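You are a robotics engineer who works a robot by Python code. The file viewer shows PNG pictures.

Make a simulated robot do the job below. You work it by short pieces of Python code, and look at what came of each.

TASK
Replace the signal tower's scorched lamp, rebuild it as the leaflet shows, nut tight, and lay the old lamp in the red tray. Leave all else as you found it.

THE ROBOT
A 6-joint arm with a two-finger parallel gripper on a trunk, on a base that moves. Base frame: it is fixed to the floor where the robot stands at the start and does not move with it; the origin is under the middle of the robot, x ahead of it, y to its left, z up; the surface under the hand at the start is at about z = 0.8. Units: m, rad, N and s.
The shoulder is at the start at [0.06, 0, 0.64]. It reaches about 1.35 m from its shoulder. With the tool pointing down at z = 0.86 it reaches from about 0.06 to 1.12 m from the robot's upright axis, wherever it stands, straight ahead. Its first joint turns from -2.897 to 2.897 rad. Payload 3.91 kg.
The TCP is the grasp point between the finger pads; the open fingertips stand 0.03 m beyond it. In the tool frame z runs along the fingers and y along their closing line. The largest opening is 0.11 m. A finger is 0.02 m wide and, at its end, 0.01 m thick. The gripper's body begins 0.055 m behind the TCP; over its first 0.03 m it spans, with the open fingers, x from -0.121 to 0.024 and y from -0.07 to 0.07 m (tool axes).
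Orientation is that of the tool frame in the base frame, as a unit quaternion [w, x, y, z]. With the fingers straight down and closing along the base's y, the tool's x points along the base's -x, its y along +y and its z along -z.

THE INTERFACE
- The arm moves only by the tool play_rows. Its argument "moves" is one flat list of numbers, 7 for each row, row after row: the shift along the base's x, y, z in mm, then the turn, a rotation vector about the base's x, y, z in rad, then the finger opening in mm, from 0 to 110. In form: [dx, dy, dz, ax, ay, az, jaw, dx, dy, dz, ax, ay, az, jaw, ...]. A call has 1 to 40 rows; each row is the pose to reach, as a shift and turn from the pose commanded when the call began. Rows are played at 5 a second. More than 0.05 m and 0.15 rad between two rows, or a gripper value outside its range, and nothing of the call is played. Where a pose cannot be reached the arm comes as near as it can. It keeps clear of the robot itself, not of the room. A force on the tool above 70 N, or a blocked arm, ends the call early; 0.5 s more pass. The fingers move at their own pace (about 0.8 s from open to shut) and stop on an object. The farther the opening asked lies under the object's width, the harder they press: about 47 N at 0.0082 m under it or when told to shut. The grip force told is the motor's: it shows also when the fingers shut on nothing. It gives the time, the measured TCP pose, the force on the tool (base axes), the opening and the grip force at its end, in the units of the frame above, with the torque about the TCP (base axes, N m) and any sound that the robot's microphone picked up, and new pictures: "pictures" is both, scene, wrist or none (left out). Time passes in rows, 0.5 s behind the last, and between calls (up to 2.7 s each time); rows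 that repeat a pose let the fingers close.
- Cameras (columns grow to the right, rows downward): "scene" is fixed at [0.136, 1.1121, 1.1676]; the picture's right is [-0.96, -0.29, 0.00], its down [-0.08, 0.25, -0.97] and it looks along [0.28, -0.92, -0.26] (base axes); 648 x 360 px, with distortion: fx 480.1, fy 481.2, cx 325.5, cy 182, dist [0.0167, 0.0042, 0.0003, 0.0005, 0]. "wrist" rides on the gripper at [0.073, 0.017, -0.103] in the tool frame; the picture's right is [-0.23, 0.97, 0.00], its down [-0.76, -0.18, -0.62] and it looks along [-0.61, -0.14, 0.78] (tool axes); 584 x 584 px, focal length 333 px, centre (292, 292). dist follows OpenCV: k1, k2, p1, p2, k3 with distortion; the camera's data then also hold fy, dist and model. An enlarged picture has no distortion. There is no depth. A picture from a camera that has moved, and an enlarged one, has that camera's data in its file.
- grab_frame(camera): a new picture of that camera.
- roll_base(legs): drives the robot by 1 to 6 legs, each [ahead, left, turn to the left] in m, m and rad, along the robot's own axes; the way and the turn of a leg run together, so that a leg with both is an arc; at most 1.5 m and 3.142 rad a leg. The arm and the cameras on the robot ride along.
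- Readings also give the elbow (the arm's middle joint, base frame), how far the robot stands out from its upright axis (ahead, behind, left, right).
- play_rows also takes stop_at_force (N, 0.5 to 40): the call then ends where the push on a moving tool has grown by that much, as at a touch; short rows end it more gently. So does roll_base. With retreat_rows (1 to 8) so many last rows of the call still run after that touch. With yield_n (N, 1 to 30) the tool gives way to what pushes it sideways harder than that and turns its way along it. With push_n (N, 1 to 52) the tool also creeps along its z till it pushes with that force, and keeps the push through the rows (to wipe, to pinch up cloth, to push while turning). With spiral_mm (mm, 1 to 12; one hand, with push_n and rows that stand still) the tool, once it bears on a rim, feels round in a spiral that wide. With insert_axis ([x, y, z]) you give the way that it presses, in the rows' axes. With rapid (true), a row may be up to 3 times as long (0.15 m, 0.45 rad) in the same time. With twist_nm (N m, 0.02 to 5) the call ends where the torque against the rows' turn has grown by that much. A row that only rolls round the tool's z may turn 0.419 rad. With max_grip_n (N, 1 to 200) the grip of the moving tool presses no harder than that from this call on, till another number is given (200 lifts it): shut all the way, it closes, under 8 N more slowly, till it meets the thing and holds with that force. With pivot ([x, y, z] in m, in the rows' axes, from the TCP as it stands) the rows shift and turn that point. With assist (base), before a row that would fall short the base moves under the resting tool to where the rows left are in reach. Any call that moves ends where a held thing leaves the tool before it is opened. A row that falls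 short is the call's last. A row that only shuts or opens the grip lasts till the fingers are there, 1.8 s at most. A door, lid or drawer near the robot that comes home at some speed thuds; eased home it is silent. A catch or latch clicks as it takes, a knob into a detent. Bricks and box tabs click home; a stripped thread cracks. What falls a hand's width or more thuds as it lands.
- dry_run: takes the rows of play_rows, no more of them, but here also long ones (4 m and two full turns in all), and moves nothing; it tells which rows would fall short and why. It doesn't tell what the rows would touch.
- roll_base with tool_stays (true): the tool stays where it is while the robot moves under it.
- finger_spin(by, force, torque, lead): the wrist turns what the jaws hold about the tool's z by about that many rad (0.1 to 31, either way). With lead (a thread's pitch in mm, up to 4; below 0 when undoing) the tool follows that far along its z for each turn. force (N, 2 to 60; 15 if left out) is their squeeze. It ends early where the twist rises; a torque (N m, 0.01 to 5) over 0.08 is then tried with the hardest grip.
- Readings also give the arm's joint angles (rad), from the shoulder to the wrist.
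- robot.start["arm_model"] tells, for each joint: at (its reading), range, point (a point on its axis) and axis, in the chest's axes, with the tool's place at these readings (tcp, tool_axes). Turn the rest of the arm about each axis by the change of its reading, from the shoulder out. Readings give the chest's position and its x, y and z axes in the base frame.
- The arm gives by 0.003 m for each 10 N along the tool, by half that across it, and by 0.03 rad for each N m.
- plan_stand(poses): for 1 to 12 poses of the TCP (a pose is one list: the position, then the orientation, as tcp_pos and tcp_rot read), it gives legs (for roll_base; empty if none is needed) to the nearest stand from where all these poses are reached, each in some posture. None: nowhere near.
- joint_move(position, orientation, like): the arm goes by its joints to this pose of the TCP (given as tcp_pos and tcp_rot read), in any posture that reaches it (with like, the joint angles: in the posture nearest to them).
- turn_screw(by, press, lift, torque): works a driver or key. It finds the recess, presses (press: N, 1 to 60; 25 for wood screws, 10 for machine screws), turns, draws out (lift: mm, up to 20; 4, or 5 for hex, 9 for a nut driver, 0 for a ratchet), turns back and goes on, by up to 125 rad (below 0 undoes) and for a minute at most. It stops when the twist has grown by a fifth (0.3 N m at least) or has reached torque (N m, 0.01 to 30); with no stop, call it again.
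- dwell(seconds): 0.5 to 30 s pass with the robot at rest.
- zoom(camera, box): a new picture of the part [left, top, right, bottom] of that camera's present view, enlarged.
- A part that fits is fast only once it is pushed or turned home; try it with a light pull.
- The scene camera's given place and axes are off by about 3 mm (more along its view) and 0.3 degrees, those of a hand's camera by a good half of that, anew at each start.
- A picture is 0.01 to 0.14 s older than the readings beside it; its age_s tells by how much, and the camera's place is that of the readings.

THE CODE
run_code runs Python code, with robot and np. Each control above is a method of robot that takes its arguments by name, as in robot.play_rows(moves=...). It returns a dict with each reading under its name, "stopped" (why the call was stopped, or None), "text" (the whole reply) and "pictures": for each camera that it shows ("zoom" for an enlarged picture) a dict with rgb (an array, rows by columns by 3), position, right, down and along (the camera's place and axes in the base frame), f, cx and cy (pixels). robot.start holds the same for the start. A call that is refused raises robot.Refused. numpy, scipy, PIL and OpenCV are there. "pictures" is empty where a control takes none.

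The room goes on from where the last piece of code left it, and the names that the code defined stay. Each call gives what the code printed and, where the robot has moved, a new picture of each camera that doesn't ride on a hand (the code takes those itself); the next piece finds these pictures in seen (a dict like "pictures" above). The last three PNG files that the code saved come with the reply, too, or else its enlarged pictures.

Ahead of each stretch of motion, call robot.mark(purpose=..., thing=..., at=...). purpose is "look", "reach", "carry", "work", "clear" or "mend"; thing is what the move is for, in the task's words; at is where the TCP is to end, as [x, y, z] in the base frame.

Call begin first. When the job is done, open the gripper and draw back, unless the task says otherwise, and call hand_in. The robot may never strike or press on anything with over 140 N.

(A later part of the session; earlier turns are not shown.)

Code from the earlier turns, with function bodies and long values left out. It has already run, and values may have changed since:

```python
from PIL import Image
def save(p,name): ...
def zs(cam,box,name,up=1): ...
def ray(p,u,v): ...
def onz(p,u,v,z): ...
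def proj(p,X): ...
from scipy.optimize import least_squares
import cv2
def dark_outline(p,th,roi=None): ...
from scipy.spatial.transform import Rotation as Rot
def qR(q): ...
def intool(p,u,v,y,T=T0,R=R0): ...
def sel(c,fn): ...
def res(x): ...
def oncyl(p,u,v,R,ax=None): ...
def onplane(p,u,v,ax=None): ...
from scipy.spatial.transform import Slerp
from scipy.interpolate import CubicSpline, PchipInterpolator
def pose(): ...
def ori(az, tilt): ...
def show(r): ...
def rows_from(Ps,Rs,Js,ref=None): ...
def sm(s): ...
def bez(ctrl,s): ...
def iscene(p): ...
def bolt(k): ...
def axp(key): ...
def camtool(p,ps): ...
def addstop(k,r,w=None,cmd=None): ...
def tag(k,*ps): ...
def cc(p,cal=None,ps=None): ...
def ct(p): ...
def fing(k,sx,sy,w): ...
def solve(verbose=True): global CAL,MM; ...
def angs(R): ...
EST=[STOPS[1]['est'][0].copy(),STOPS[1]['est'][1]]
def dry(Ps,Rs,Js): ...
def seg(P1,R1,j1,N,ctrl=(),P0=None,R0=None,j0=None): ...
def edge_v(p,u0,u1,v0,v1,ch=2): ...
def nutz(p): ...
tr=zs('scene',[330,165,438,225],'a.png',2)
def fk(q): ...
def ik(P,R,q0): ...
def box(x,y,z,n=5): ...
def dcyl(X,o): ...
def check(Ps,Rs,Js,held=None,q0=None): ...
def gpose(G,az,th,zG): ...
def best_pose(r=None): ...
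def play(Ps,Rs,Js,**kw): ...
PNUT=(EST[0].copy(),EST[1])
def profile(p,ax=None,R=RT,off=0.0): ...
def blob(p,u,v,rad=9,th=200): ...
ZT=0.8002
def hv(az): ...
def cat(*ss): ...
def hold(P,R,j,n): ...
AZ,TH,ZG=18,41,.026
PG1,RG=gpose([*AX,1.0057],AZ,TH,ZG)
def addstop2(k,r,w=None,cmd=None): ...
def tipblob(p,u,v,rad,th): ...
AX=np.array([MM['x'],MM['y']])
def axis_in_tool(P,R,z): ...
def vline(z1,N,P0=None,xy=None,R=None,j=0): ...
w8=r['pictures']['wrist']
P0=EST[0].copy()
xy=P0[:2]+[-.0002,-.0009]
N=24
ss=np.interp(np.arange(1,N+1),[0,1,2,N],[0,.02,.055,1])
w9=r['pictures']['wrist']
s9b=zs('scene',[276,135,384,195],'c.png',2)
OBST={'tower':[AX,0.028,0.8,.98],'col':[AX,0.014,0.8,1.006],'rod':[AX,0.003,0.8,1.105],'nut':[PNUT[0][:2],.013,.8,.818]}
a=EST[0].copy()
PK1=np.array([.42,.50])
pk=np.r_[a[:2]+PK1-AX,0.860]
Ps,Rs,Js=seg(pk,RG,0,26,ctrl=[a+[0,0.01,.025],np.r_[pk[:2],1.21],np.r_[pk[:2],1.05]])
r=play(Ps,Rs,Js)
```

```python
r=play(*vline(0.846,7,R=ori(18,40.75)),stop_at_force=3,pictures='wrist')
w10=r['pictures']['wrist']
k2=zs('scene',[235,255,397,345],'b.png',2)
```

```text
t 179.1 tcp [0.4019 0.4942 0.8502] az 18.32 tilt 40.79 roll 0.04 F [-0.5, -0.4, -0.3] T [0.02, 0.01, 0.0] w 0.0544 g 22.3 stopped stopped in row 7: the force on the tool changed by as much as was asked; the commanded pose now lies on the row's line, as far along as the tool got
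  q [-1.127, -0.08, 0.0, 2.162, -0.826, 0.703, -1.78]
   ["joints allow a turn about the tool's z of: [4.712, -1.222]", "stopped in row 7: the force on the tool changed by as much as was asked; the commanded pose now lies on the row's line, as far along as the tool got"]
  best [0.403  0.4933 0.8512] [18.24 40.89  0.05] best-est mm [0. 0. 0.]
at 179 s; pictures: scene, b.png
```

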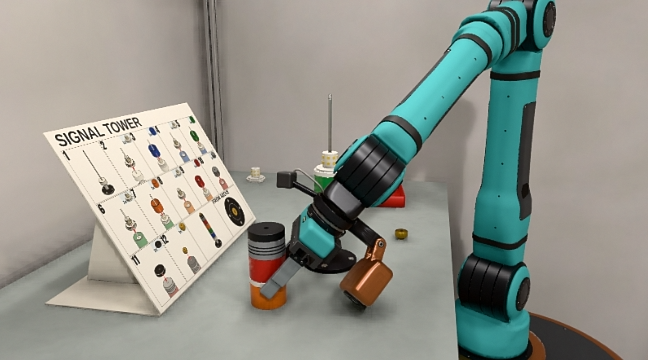

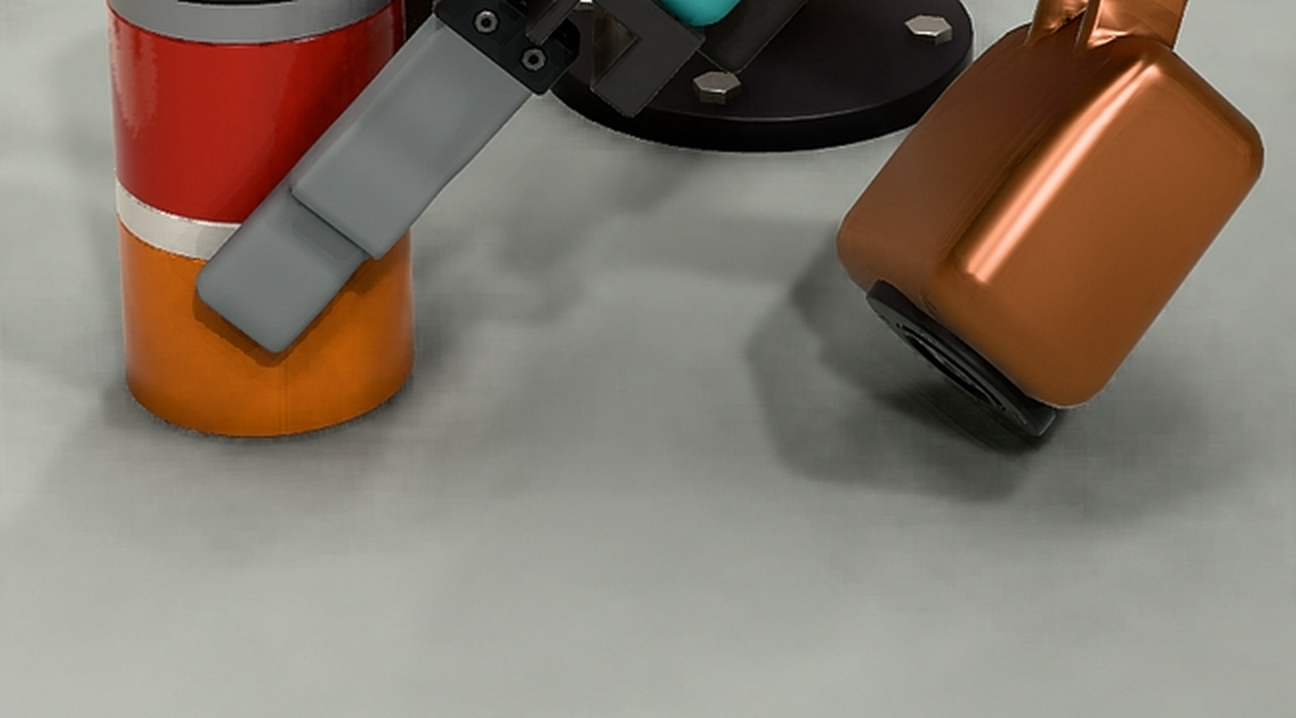

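```python
G1_park=(EST[0].copy(),EST[1]); r10=r
PK1=(EST[0]+EST[1].apply([0,0,.027]))[:2]; print(PK1)
OBST['G1']=[PK1,.028,.8,.921]; OBST['foot']=[AX,.05,.8,.812]
PG2,RG=gpose([*AX,0.9177],AZ,TH,ZG); h=hv(AZ); a=EST[0].copy(); up=np.array([0,0,1.])
def spline(pts,N,ease=True):
    pts=np.array(pts,float); d=np.r_[0,np.cumsum(np.linalg.norm(np.diff(pts,axis=0),axis=1)**.5)]
    c=CubicSpline(d,pts,bc_type='natural'); t=np.linspace(0,d[-1],400); X=c(t); L=np.r_[0,np.cumsum(np.linalg.norm(np.diff(X,axis=0),axis=1))]
    ss=sm(np.arange(1,N+1)/N); return list(c(np.interp(ss*L[-1],L,t))),ss
def bezp(ctrl,N):
    t=np.linspace(0,1,300); X=np.array([bez(ctrl,s) for s in t]); L=np.r_[0,np.cumsum(np.linalg.norm(np.diff(X,axis=0),axis=1))]
    ss=sm(np.arange(1,N+1)/N); return [bez(ctrl,np.interp(s*L[-1],L,t)) for s in ss],ss
Ps,ss=bezp([a,a-.07*h+.02*up,a-.12*h+.05*up,PG2-.13*h,PG2-.10*h,PG2-.05*h,PG2],20)
sl=Slerp([0,1],Rot.concatenate([EST[1],RG])); Rs=[sl(s) for s in ss]; Js=[78]*20
check(Ps,Rs,Js)
robot.mark(purpose='clear',thing='upper stack',at=(a-.05*h+.02*up).round(4).tolist())
r=play(*hold(a,EST[1],78,3),pictures='wrist'); w11=r['pictures']['wrist']; save(w11,'a.png')
```

```text
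[0.41984198 0.49881259]
near: [(('orange', 'table'), 6, 0), (('rail', 'G1'), 9, 0), (('fing', 'G1'), 11, 0), (('fing', 'tower'), 11, 18), (('cam', 'rod'), 12, 19), (('rail', 'tower'), 16, 19), (('rail', 'col'), 20, 19), (('fing', 'table'), 22, 0), (('fing', 'col'), 25, 18), (('rail', 'rod'), 31, 19), (('fing', 'rod'), 36, 18), (('side', 'tower'), 44, 19), (('side', 'G1'), 47, 0), (('fing', 'foot'), 48, 6)]
q range [-1.31 -0.51  2.16 -0.83  0.7  -2.08] [-1.05 -0.08  2.33 -0.64  0.98 -1.75] max step 0.07 row mm 24.8
t 180.0 tcp [0.4015 0.4941 0.8494] az 18.34 tilt 40.63 roll 0.13 F [-0.4, -0.4, -0.1] T [0.01, -0.04, 0.03] w 0.0782 g 0.1 stopped None
  q [-1.127, -0.079, 0.0, 2.161, -0.824, 0.703, -1.78]
   ['mean force: [0.05, -0.13, -0.36]', "joints allow a turn about the tool's z of: [4.712, -1.222]"]
  best [0.403  0.4937 0.8509] [1.817e+01 4.079e+01 3.000e-02] best-est mm [-0.1  0.4 -0.3]
at 180 s; pictures: scene, a.png
```

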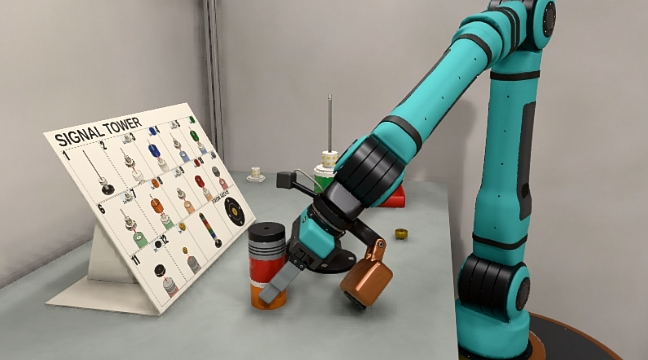

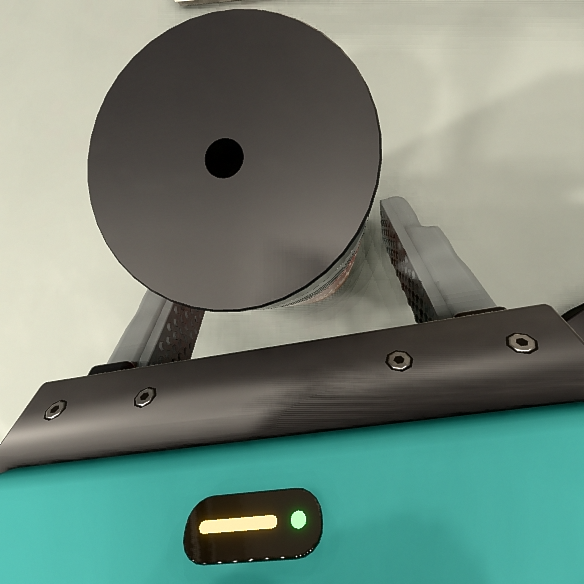

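```python
robot.mark(purpose='reach',thing='blue lens with the parts above it',at=PG2.round(4).tolist())
r=play(Ps,Rs,Js,pictures='wrist'); w12=r['pictures']['wrist']; save(w12,'a.png'); r12=r
s12=zs('scene',[250,80,484,210],'b.png',2)
s12b=zs('scene',[276,170,384,230],'c.png',2)
```

```text
t 185.1 tcp [0.3541 0.3287 0.938 ] az 17.69 tilt 41.02 roll -0.01 F [-0.9, 0.4, 0.5] T [-0.03, 0.02, 0.0] w 0.0782 g 0.0 stopped None
  q [-1.051, -0.435, 0.0, 2.281, -0.641, 0.833, -2.075]
   ["joints allow a turn about the tool's z of: [5.061, -0.873]"]
  best [0.3544 0.3297 0.9376] [ 1.781e+01  4.108e+01 -3.000e-02] best-est mm [0.3 0.8 0.3]
at 185 s; pictures: scene, a.png, b.png, c.png
```

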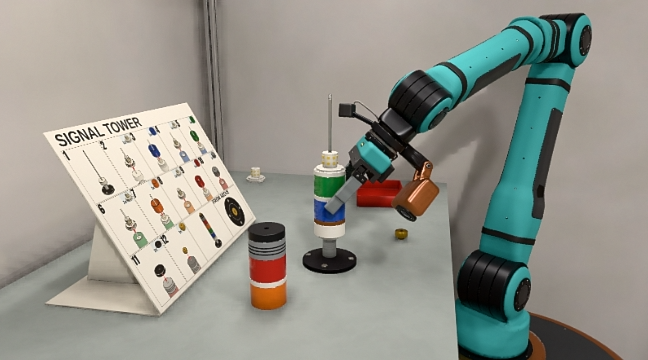

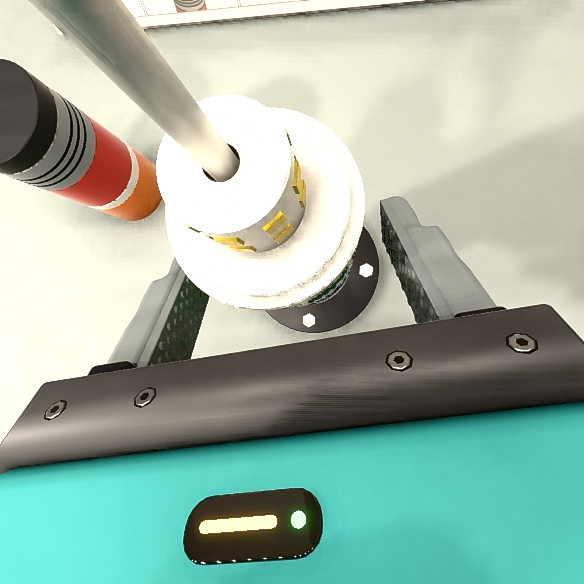

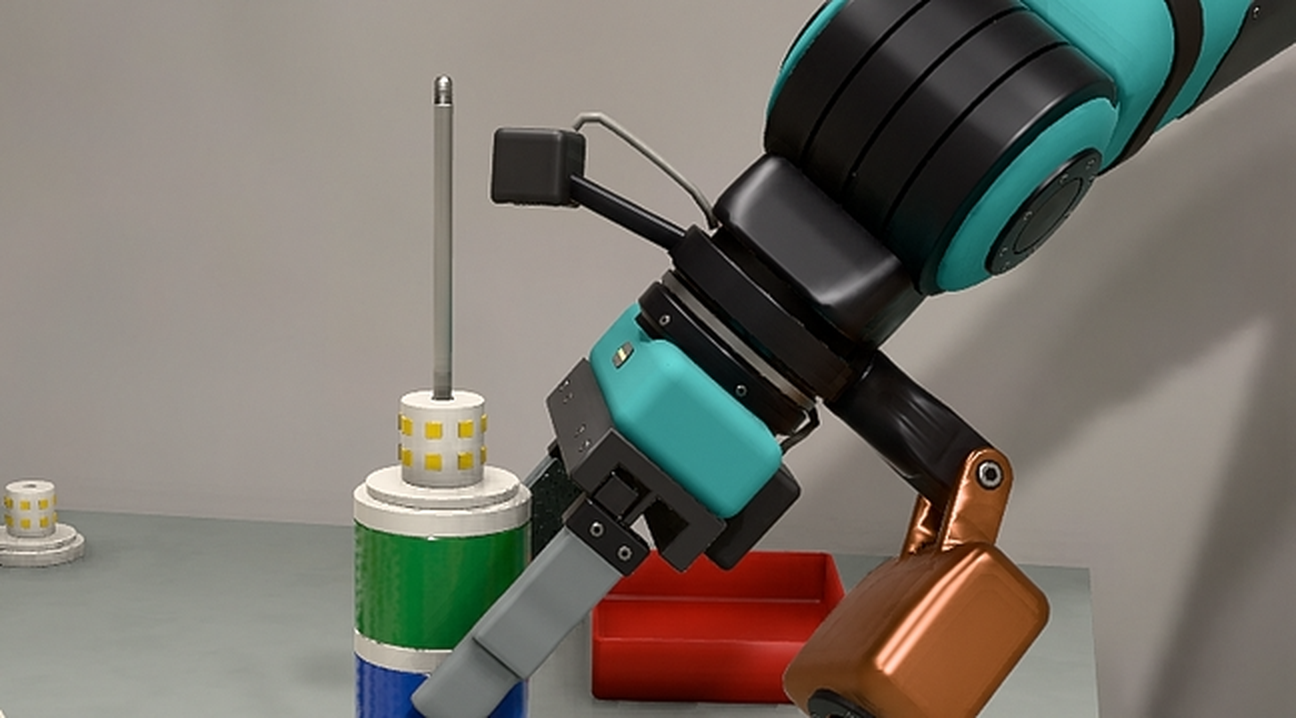

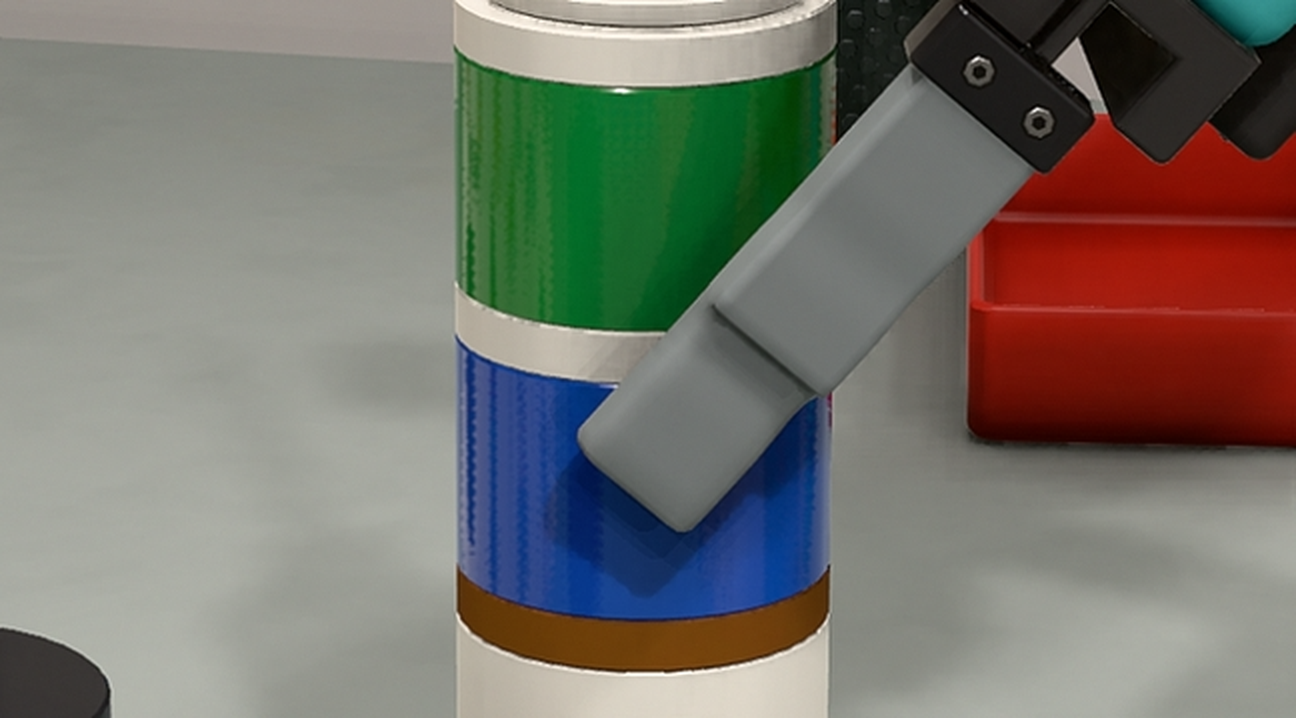

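```python
def camat(p,P,R):
    q=dict(p); q['stop']='t'; return cc(q,None,{'t':(P,R)})
def boltobs(w,P,R,ks=(2,3)):
    o=[]
    for k in ks:
        X=bolt(k)(MM); u,v=proj(camat(w,P,R),X); rad=int(round(.0052/np.linalg.norm(X-camat(w,P,R)['position'])*w['f']))+2
        for _ in range(3): u,v=blob(w,int(u),int(v),rad)
        o.append((w,u,v,X,.3*w['f']/333))
    return o
def fitpose(r,obs,tobs=(),cir=()):
    P0,R0=best_pose(r)
    def res(x):
        P,R=P0+x[:3],Rot.from_rotvec(x[3:])*R0; o=list(x[:3]/.0006)+list(x[3:]/.001)
        for p,u,v,X,s in obs: o+=list((proj(camat(p,P,R),X)-[u,v])/s)
        for p,u,v,Xt,s in tobs: o+=list((proj(cc(p),P+R.apply(Xt))-[u,v])/s)
        for p,pts,c,rad,s in cir:
            for u,v in pts: o.append((np.hypot(*(onz(camat(p,P,R),u,v,c[2])-c)[:2])-rad)/s)
        return np.array(o)
    f=least_squares(res,np.zeros(6),x_scale=.001); print('fit',(f.x*1000).round(2),f.fun[6:].round(1))
    return P0+f.x[:3],Rot.from_rotvec(f.x[3:])*R0
w12a=zs('wrist',[170,115,268,213],'a.png',1.5)
P,R=fitpose(r,boltobs(w12,*best_pose())); print(P,angs(R),axis_in_tool(P,R,.9177))
print([np.round(onplane(cc(s9b),u/2,v/2),4) for u,v in ((556,208),(736,208),(621,206),(670,206),(479,386),(812,386),(453,411),(837,411),(480,408),(549,240))])
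print(proj(camat(w12a,P,R),[*AX,1.005])*1.5)
```

```text
fit [ 0.01 -1.04 -0.13 -0.36 -0.01  0.09] [ 0.8  0.1 -0.1  0. ]
[0.35436191 0.32863812 0.93747184] [ 1.783e+01  4.107e+01 -1.000e-02] [-0.00030745 -0.00037003  0.02595807]
[array([-0.013 ,  1.0052]), array([0.013 , 1.0053]), array([-0.0036,  1.0055]), array([0.0035, 1.0056]), array([-0.0242,  0.9788]), array([0.0243, 0.979 ]), array([-0.028,  0.975]), array([0.0279, 0.9752]), array([-0.024 ,  0.9755]), array([-0.014 ,  1.0005])]
[462.27107199 431.63011681]
at 185 s; pictures: a.png
```

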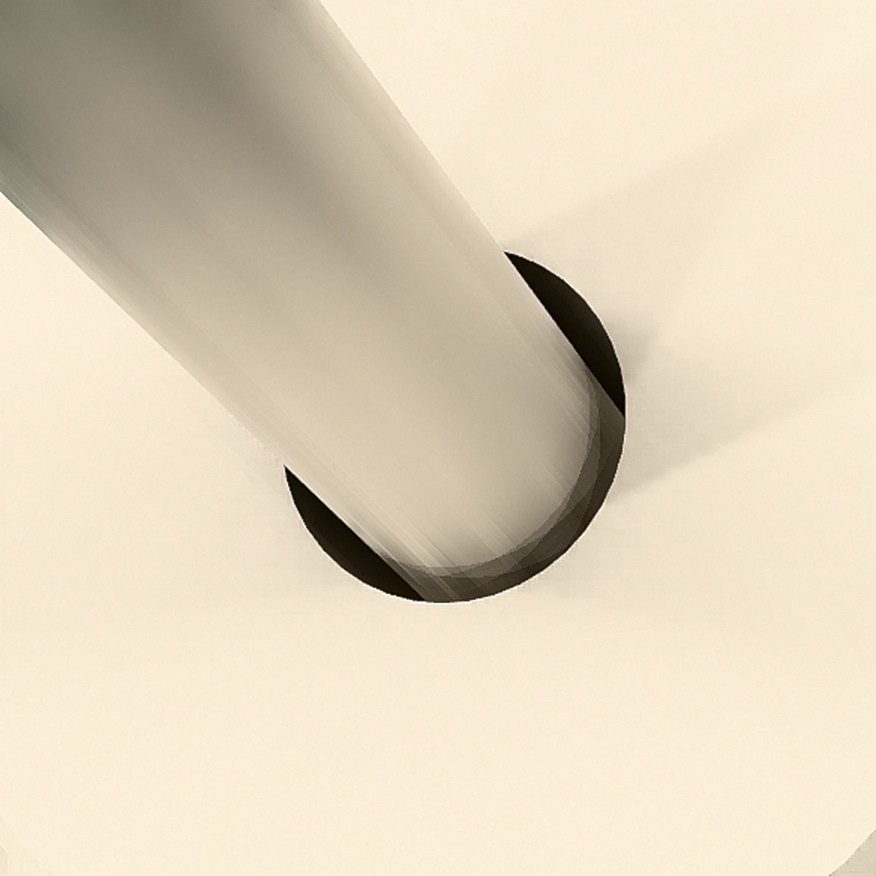

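```python
r=play(*hold(EST[0],RG,0,5),max_grip_n=25,pictures='wrist'); w13=r['pictures']['wrist']
G2_pick=(best_pose(),tuple(EST))
robot.mark(purpose='carry',thing='lower stack: blue lens, lamp, green lens, lamp',at=gpose([.48,.19,.830],AZ,TH,ZG)[0].round(4).tolist())
r=play(*vline(EST[0][2]+.017,5),stop_at_force=10,pictures='wrist')
w14=r['pictures']['wrist']; save(w14,'a.png')
s14=zs('scene',[250,130,448,240],'c.png',2)
P,R=fitpose(r,boltobs(w14,*best_pose())); print(P,angs(R),axis_in_tool(P,R,.9347))
```

```text
t 187.2 tcp [0.3538 0.3289 0.9382] az 17.65 tilt 41.25 roll -0.09 F [0.6, 0.3, 2.6] T [0.0, -0.08, 0.03] w 0.0543 g 22.2 stopped None
  q [-1.052, -0.435, 0.0, 2.283, -0.646, 0.833, -2.068]
   ['mean force: [0.5, 0.02, 1.08]', "joints allow a turn about the tool's z of: [5.061, -0.873]"]
  best [0.3543 0.3295 0.937 ] [ 1.769e+01  4.122e+01 -4.000e-02] best-est mm [ 0.2  0.6 -0.3]
t 188.6 tcp [0.3537 0.3299 0.9533] az 17.66 tilt 40.87 roll -0.04 F [-0.3, 0.0, -0.3] T [-0.01, 0.03, 0.01] w 0.0543 g 22.6 stopped None
  q [-1.051, -0.44, 0.0, 2.255, -0.623, 0.859, -2.1]
   ["joints allow a turn about the tool's z of: [5.061, -0.873]"]
  best [0.3541 0.33   0.9531] [17.76 40.96 -0.05] best-est mm [ 0.1  1.1 -1.3]
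fit [ 0.71 -2.38  1.37 -1.   -0.27 -0.29] [-3.5  1.8  4.9 -2. ]
[0.35485686 0.32763062 0.95442444] [1.780e+01 4.096e+01 1.000e-02] [-0.00035075 -0.00150225  0.02581516]
at 189 s; pictures: scene, a.png, c.png
```

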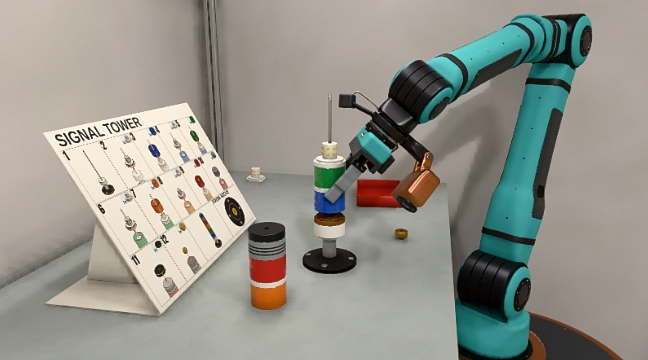

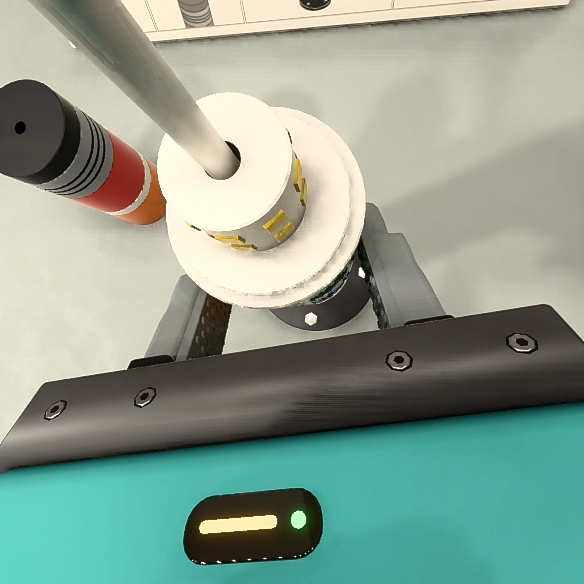

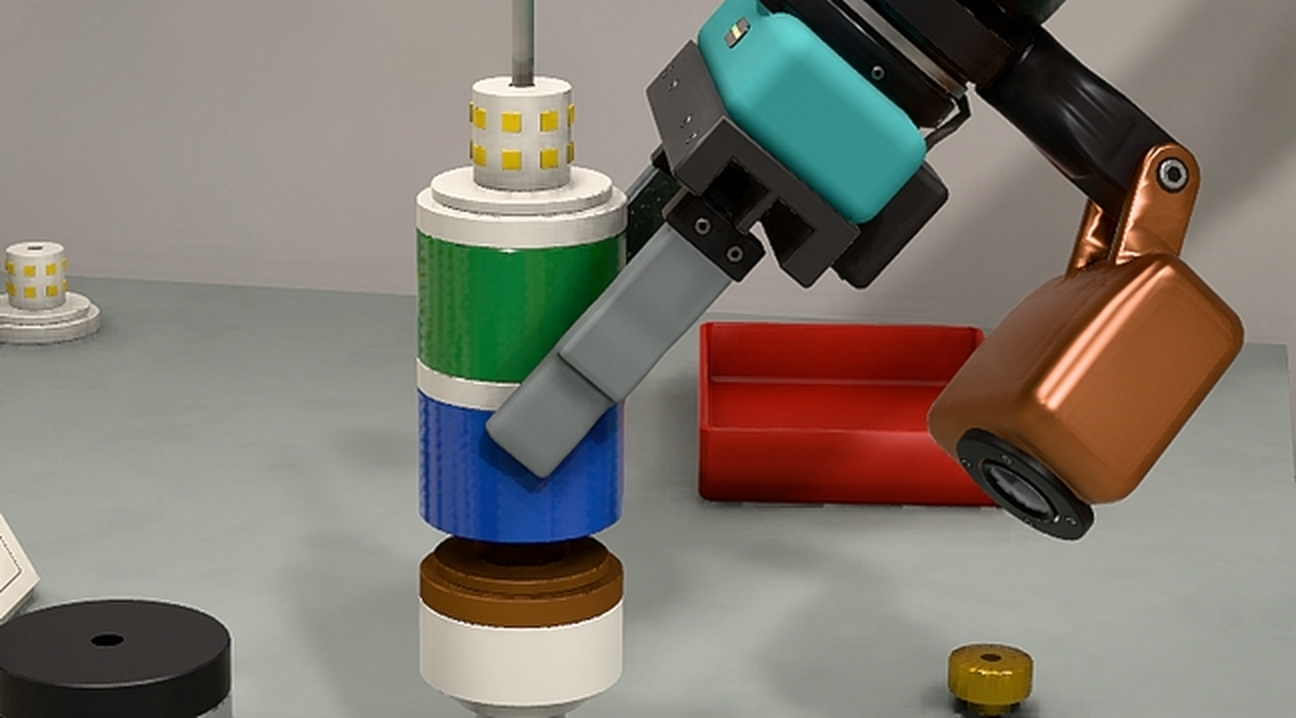

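```python
P0=EST[0].copy(); N=30; ss=np.interp(np.arange(1,N+1),[0,1,2,N],[0,.015,.04,1])
Ps=[np.r_[P0[:2],P0[2]+(1.164-P0[2])*s] for s in ss]
r=play(Ps,[RG]*N,[0]*N,stop_at_force=10,pictures='wrist')
w15=r['pictures']['wrist']; save(w15,'a.png'); r15=r; G2_exit=(best_pose(),tuple(EST))
s15=zs('scene',[230,0,446,120],'b.png',2)
s15b=zs('scene',[276,185,384,245],'c.png',2)
OBST.update(tower=[AX,0.028,0.8,.892],col=[AX,0.014,0.8,.918])
a=EST[0].copy(); PK2=np.array([.48,.185]); pk=np.r_[a[:2]+PK2-AX,0.860]
Ps,Rs,Js=seg(pk,RG,0,26,ctrl=[a+[0.008,-0.01,.025],np.r_[pk[:2],1.22],np.r_[pk[:2],1.05]])
check(Ps,Rs,Js,held=(.028,)); dry(Ps,Rs,Js)
```

```text
t 197.7 tcp [0.3536 0.3288 1.165 ] az 17.77 tilt 40.92 roll -0.10 F [-0.4, 0.3, -0.8] T [-0.01, 0.03, -0.01] w 0.0543 g 22.7 stopped None
  q [-1.054, -0.429, 0.0, 1.862, -0.499, 1.185, -2.334]
   ["joints allow a turn about the tool's z of: [5.236, -0.524]"]
  best [0.3534 0.3299 1.1641] [17.8  41.01 -0.08] best-est mm [-0.6  1.   0.1]
near: [(('orange', 'table'), 14, 25), (('fing', 'table'), 31, 25), (('fing', 'rod'), 39, 0), (('orange', 'nut'), 42, 25)]
q range [-1.05 -0.5   1.84 -0.5   0.45 -2.89] [-0.47 -0.43  2.43 -0.17  1.18 -2.34] max step 0.06 row mm 30.2
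every row is in reach
at 198 s; pictures: scene, a.png, b.png, c.png
```

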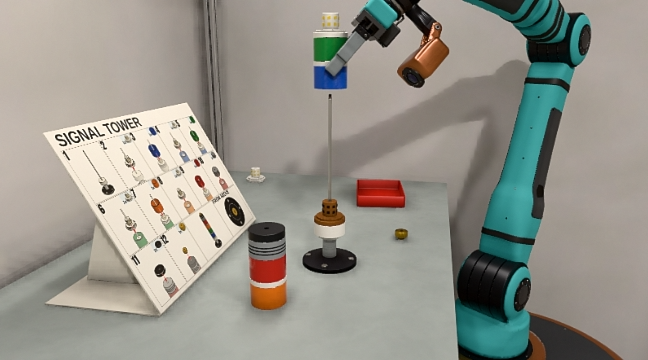

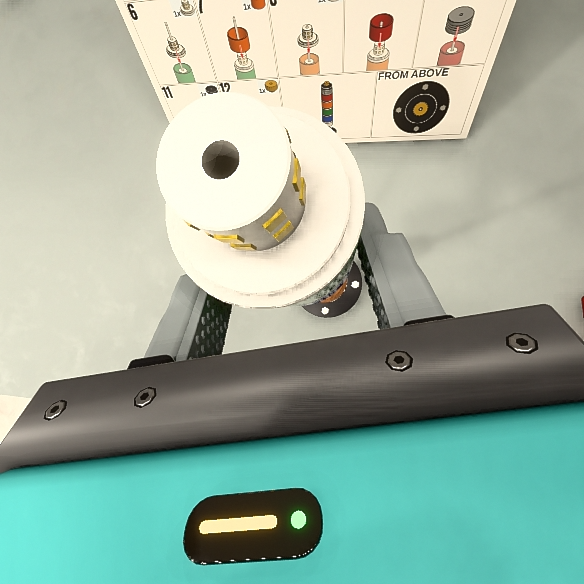

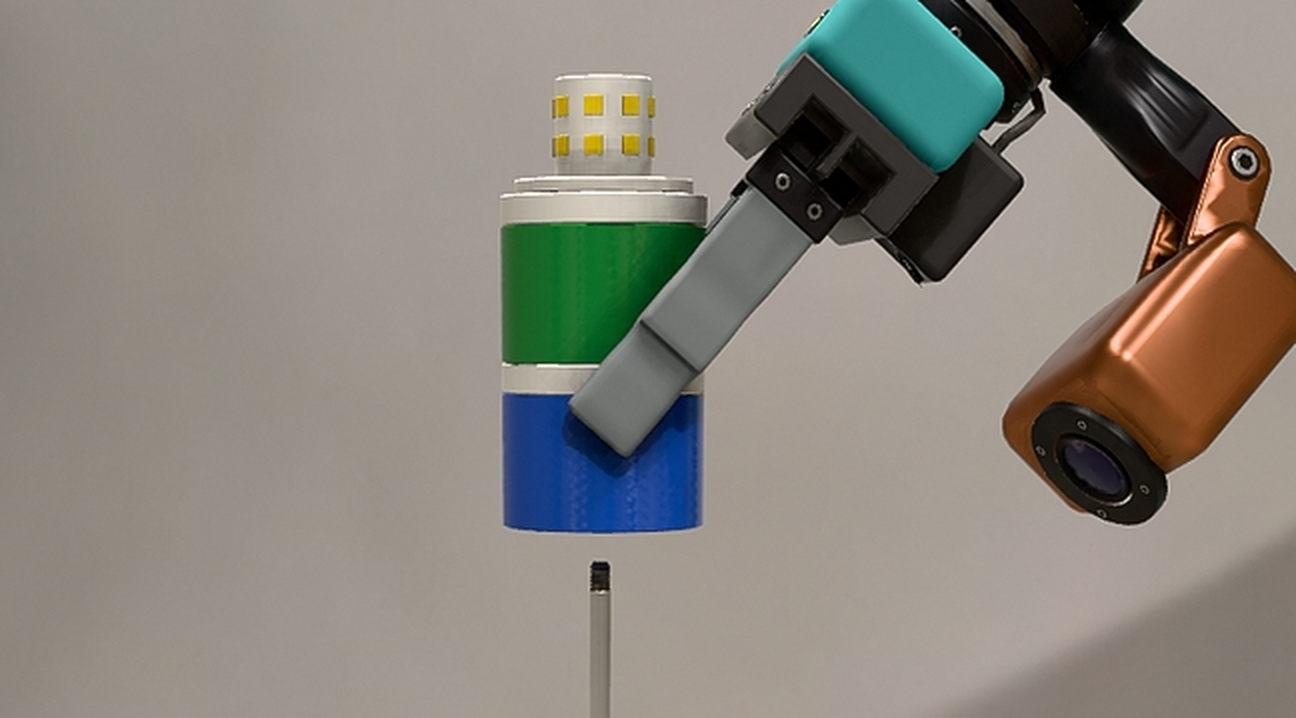

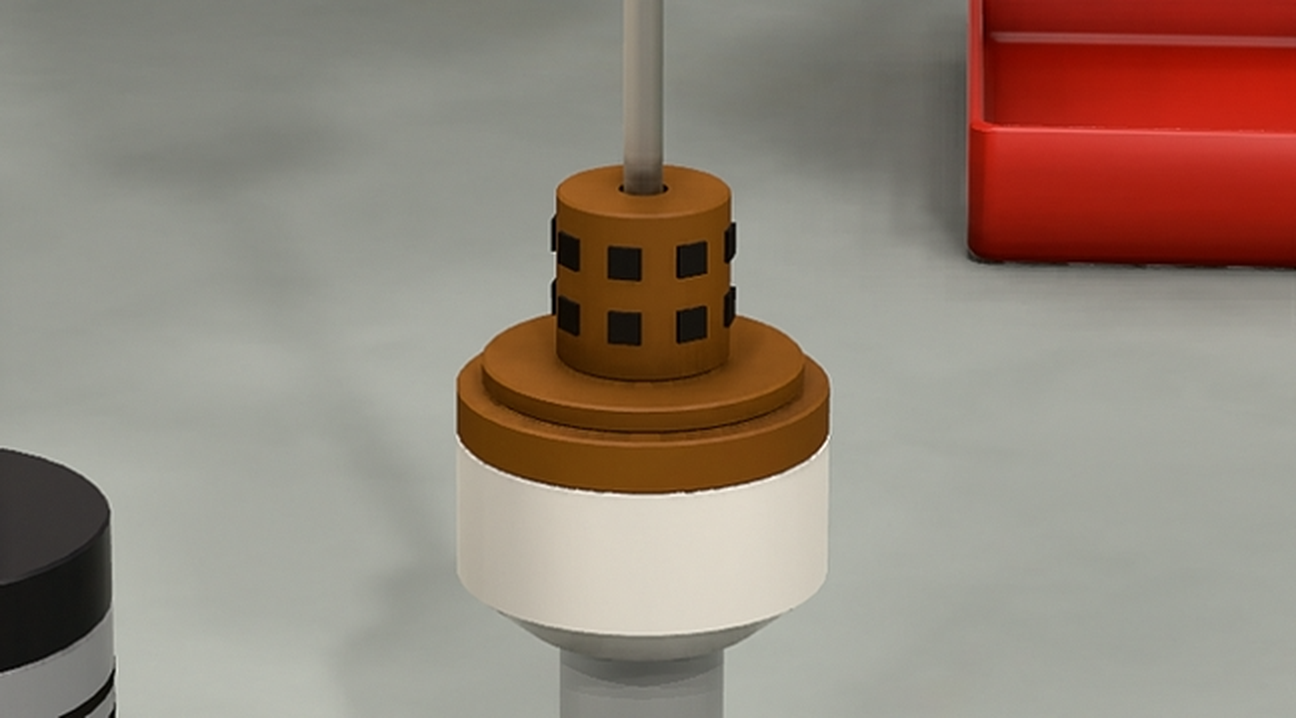

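```python
AZ2=10
pk,R2=gpose([*PK2,0.860-.026*np.cos(np.radians(41))],AZ2,41,ZG)
Ps,Rs,Js=seg(pk,R2,0,26,ctrl=[a+[0.008,-0.01,.025],np.r_[pk[:2],1.22],np.r_[pk[:2],1.05]])
check(Ps,Rs,Js,held=(.028,))
r=play(Ps,Rs,Js)
dt=angs(best_pose()[1])[1]-41.05
r=play(*vline(0.846,7,R=ori(AZ2,41-dt*.7)),stop_at_force=3,pictures='wrist')
w16=r['pictures']['wrist']
k3=zs('scene',[230,140,428,250],'b.png',2)
```

```text
near: [(('orange', 'table'), 14, 25), (('fing', 'table'), 31, 25), (('fing', 'rod'), 39, 0), (('orange', 'nut'), 46, 25)]
q range [-1.05 -0.49  1.84 -0.5   0.51 -2.69] [-0.53 -0.43  2.42 -0.29  1.19 -2.34] max step 0.05 row mm 30.2
t 203.4 tcp [0.4638 0.1826 0.8595] az 9.97 tilt 41.38 roll 0.06 F [-0.7, -0.4, -1.1] T [0.0, 0.03, -0.01] w 0.0543 g 22.0 stopped None
  q [-0.534, -0.429, 0.0, 2.426, -0.501, 0.508, -2.421]
   ["joints allow a turn about the tool's z of: [5.411, -0.524]"]
  best [0.4643 0.1834 0.8595] [9.990e+00 4.142e+01 4.000e-02] best-est mm [ 1.1  1.3 -0.5]
t 205.2 tcp [0.4628 0.183  0.8494] az 10.20 tilt 40.75 roll 0.09 F [0.3, 0.1, 1.1] T [0.0, -0.03, 0.0] w 0.0543 g 22.1 stopped stopped in row 7: the force on the tool changed by as much as was asked; the commanded pose now lies on the row's line, as far along as the tool got
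  q [-0.534, -0.422, 0.0, 2.438, -0.504, 0.497, -2.416]
   ["joints allow a turn about the tool's z of: [5.411, -0.524]", "stopped in row 7: the force on the tool changed by as much as was asked; the commanded pose now lies on the row's line, as far along as the tool got"]
  best [0.4633 0.1836 0.8498] [10.17 40.88  0.06] best-est mm [0. 0. 0.]
at 205 s; pictures: scene, b.png
```

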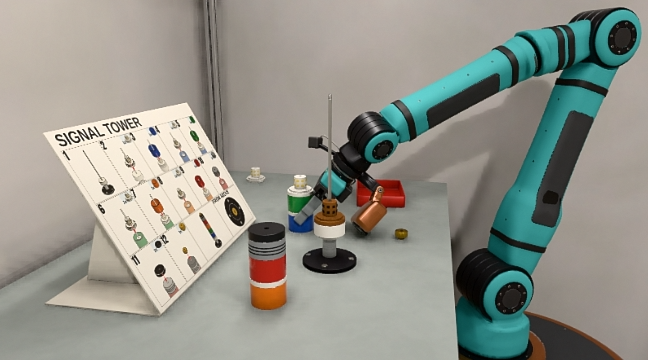

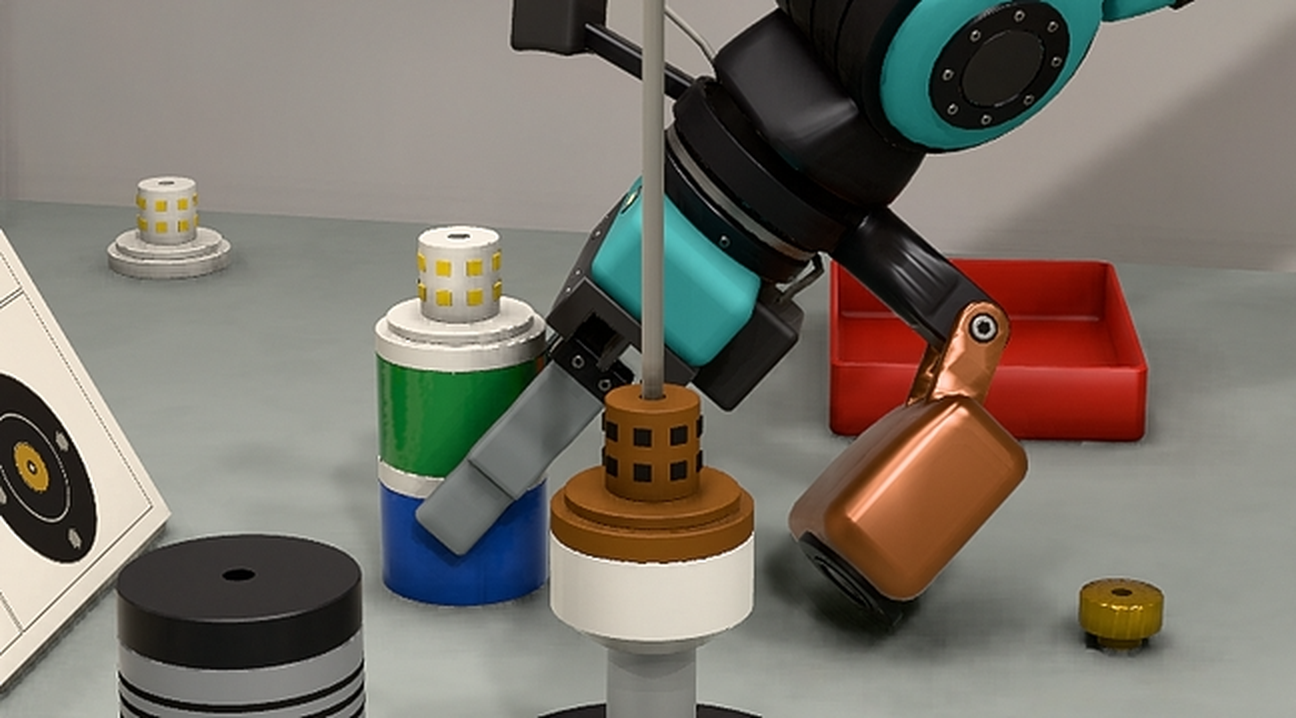

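```python
G2_park=(EST[0].copy(),EST[1]); r16=r
PK2=(EST[0]+EST[1].apply([0,0,.026]))[:2]; print(PK2)
OBST['G2']=[PK2,.028,.8,.892]; OBST['G2c']=[PK2,.014,.8,.918]
THL,ZGL=39.5,.025
PL,RL=gpose([*AX,0.8795+.0275],AZ,THL,ZGL); a=EST[0].copy(); h2=hv(AZ2)
Ps,ss=bezp([a,a-.06*h2+.03*up,a-.12*h2+.09*up+[0,.02,0],PL-.12*h+.02*up+[0,-.02,0],PL-.11*h+[0,.015,0],PL-.05*h,PL],22)
sl=Slerp([0,1],Rot.concatenate([EST[1],RL])); Rs=[sl(s) for s in ss]; Js=[78+(46-78)*sm((s-.25)/.4) for s in ss]
check(Ps,Rs,Js); d_=dry(Ps,Rs,Js)
q=cc(tr)
for zz in (.824,.826,.828): print(zz,[onz(q,u/2,v/2,zz)[:2].round(4) for u,v in ((324,364),(904,375),(326,173),(840,182))])
print([onz(q,u/2,v/2,ZT)[:2].round(4) for u,v in ((321,498),(899,512))])
```

```text
[0.48005118 0.18658679]
near: [(('fing', 'tower'), 5, 21), (('orange', 'table'), 5, 0), (('cam', 'rod'), 7, 21), (('fing', 'col'), 9, 20), (('fing', 'G2'), 10, 2), (('rail', 'G2'), 18, 0), (('fing', 'rod'), 20, 20), (('fing', 'table'), 21, 0), (('rail', 'G2c'), 22, 0), (('orange', 'nut'), 23, 5), (('fing', 'G2c'), 24, 2), (('rail', 'rod'), 29, 21), (('side', 'G2'), 46, 0), (('orange', 'foot'), 46, 0)]
q range [-1.21 -0.62  2.29 -0.66  0.5  -2.43] [-0.54 -0.42  2.44 -0.48  0.99 -1.93] max step 0.09 row mm 22.8
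every row is in reach
0.824 [array([ 0.402 , -0.0172]), array([ 0.2843, -0.0453]), array([ 0.4379, -0.1706]), array([ 0.3203, -0.1983])]
0.826 [array([ 0.4005, -0.0107]), array([ 0.2834, -0.0387]), array([ 0.4362, -0.1632]), array([ 0.3193, -0.1908])]
0.828 [array([ 0.399 , -0.0042]), array([ 0.2826, -0.032 ]), array([ 0.4344, -0.1558]), array([ 0.3183, -0.1833])]
[array([3.981e-01, 2.000e-04]), array([ 0.2816, -0.026 ])]
at 205 s; pictures: scene
```

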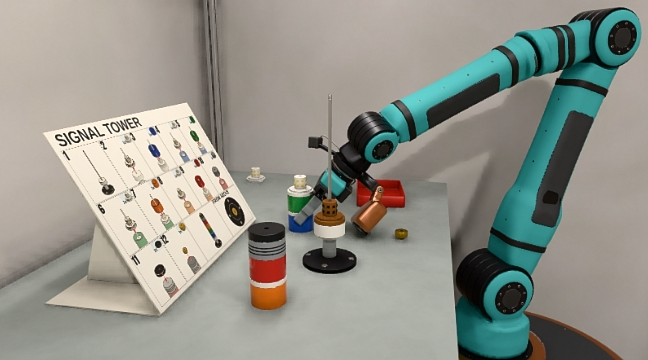

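```python
robot.mark(purpose='clear',thing='lower stack',at=(a-.05*h2+.03*up).round(4).tolist())
r=play(*hold(a,EST[1],78,3),pictures='wrist'); w17=r['pictures']['wrist']; r17=r
robot.mark(purpose='reach',thing='scorched lamp',at=PL.round(4).tolist())
r=play(Ps,Rs,Js,pictures='wrist'); w18=r['pictures']['wrist']; save(w18,'a.png'); r18=r
s18=zs('scene',[250,95,484,225],'b.png',2)
s18b=zs('scene',[276,180,384,240],'c.png',2)
```

```text
t 206.2 tcp [0.4626 0.1825 0.8495] az 10.20 tilt 40.75 roll 0.09 F [-0.1, 0.3, -0.3] T [-0.02, -0.01, 0.0] w 0.0784 g 0.0 stopped None
  q [-0.531, -0.421, 0.0, 2.438, -0.501, 0.497, -2.419]
   ['mean force: [0.24, 0.28, -0.25]', "joints allow a turn about the tool's z of: [5.411, -0.524]"]
  best [0.4637 0.1828 0.8494] [10.09 40.81  0.05] best-est mm [ 0.4 -0.8 -0.4]
t 211.0 tcp [0.3532 0.3275 0.9252] az 17.51 tilt 39.61 roll 0.05 F [1.0, 0.5, -0.1] T [0.0, -0.01, -0.01] w 0.0463 g 0.1 stopped None
  q [-1.045, -0.426, 0.0, 2.29, -0.621, 0.833, -2.08]
   ["joints allow a turn about the tool's z of: [5.061, -0.873]"]
  best [0.3539 0.3288 0.9259] [17.49 39.6   0.04] best-est mm [-1.2 -0.4 -0.4]
at 211 s; pictures: scene, a.png, b.png, c.png
```

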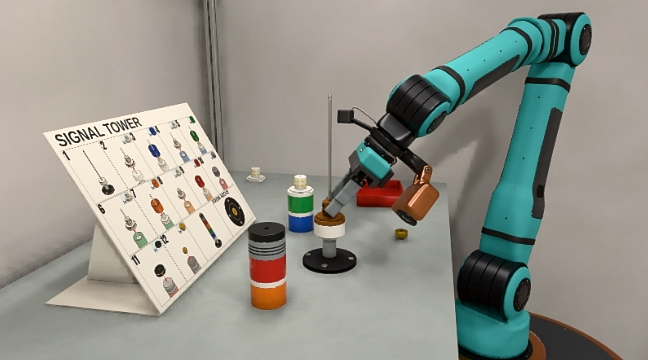

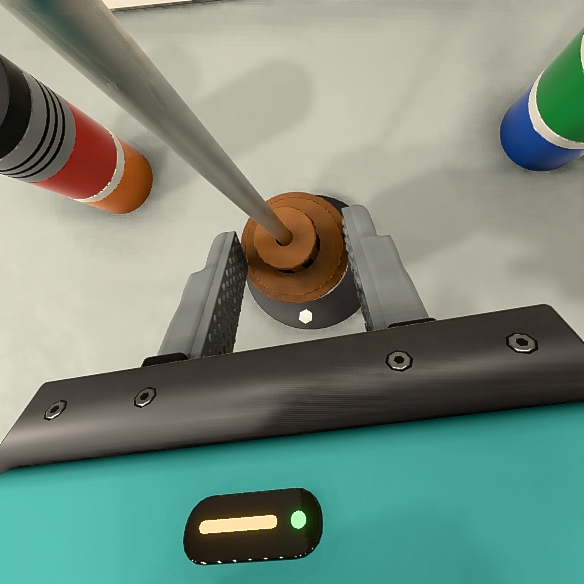

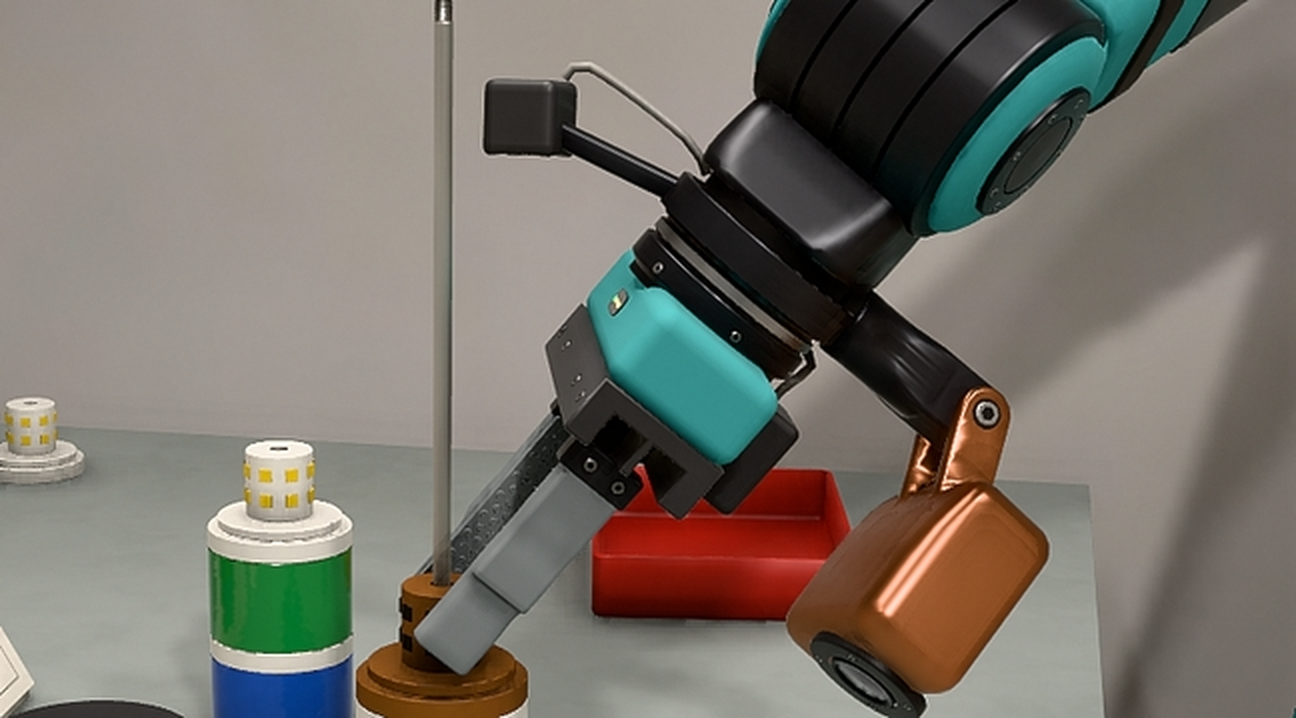

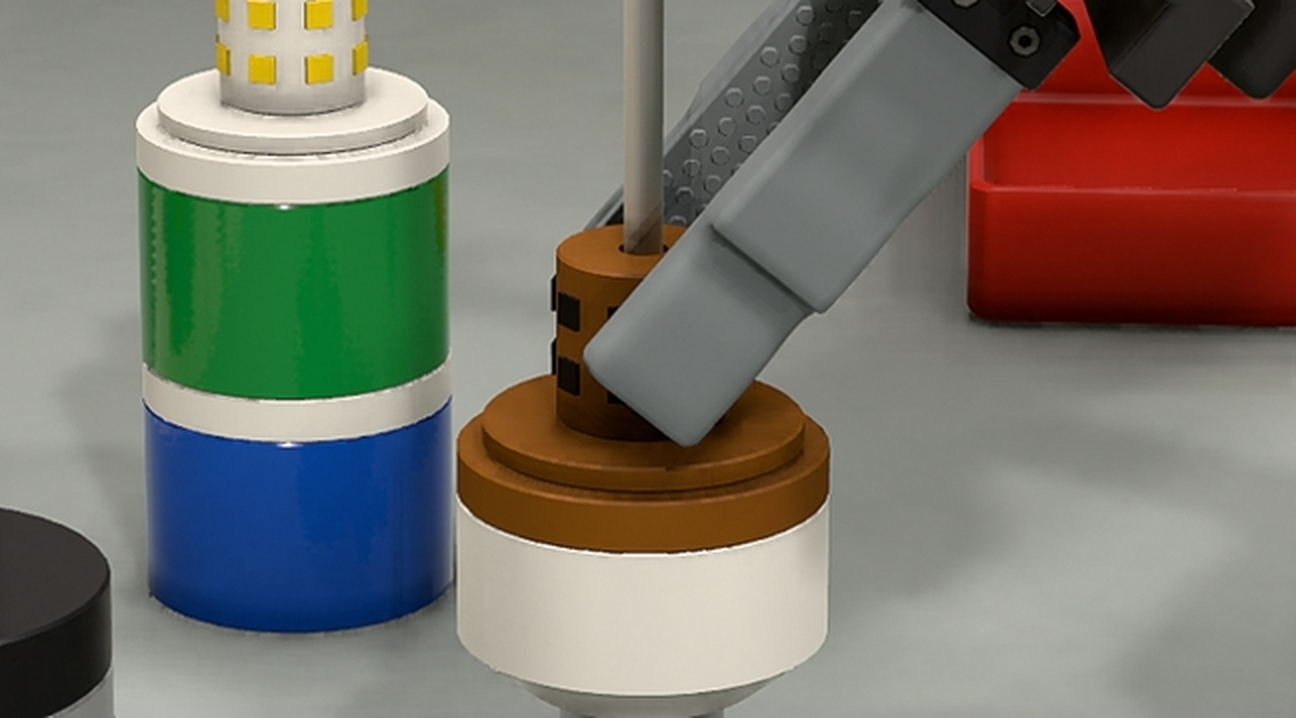

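```python
w18a=zs('wrist',[230,185,360,315],'a.png',1.5)
def circ(p,c,rad,n=72,R=None):
    t=np.linspace(0,2*np.pi,n,endpoint=False); X=np.c_[rad*np.cos(t),rad*np.sin(t),0*t]
    if R is not None: X=R.apply(X)
    return proj(p,np.array(c)+X)
def overlay(p,curves,name,up=1.5):
    im=cv2.resize(p['rgb'].astype(np.uint8),None,fx=up,fy=up,interpolation=cv2.INTER_CUBIC)
    for c in curves:
        for u,v in np.atleast_2d(c): cv2.circle(im,(int(round((u*up-.5)*8)),int(round((v*up-.5)*8))),10,(0,255,255),-1,cv2.LINE_AA,3)
    Image.fromarray(im).save(name)
P,R=fitpose(r,boltobs(w18,*best_pose(),ks=(2,))); print(P,angs(R),axis_in_tool(P,R,.907))
q=camat(w18a,P,R)
overlay(w18a,[circ(q,[*AX,.9175],.013),circ(q,[*AX,.8875],.028),circ(q,[*AX,.9175],.0036,16)],'a.png')
```

```text
fit [-0.02 -1.05 -0.1  -0.33 -0.    0.07] [0.6 0.1]
[0.35389891 0.32776902 0.92581677] [17.51 39.6   0.06] [ 0.00150791 -0.00119323  0.02566648]
at 211 s; pictures: a.png
```

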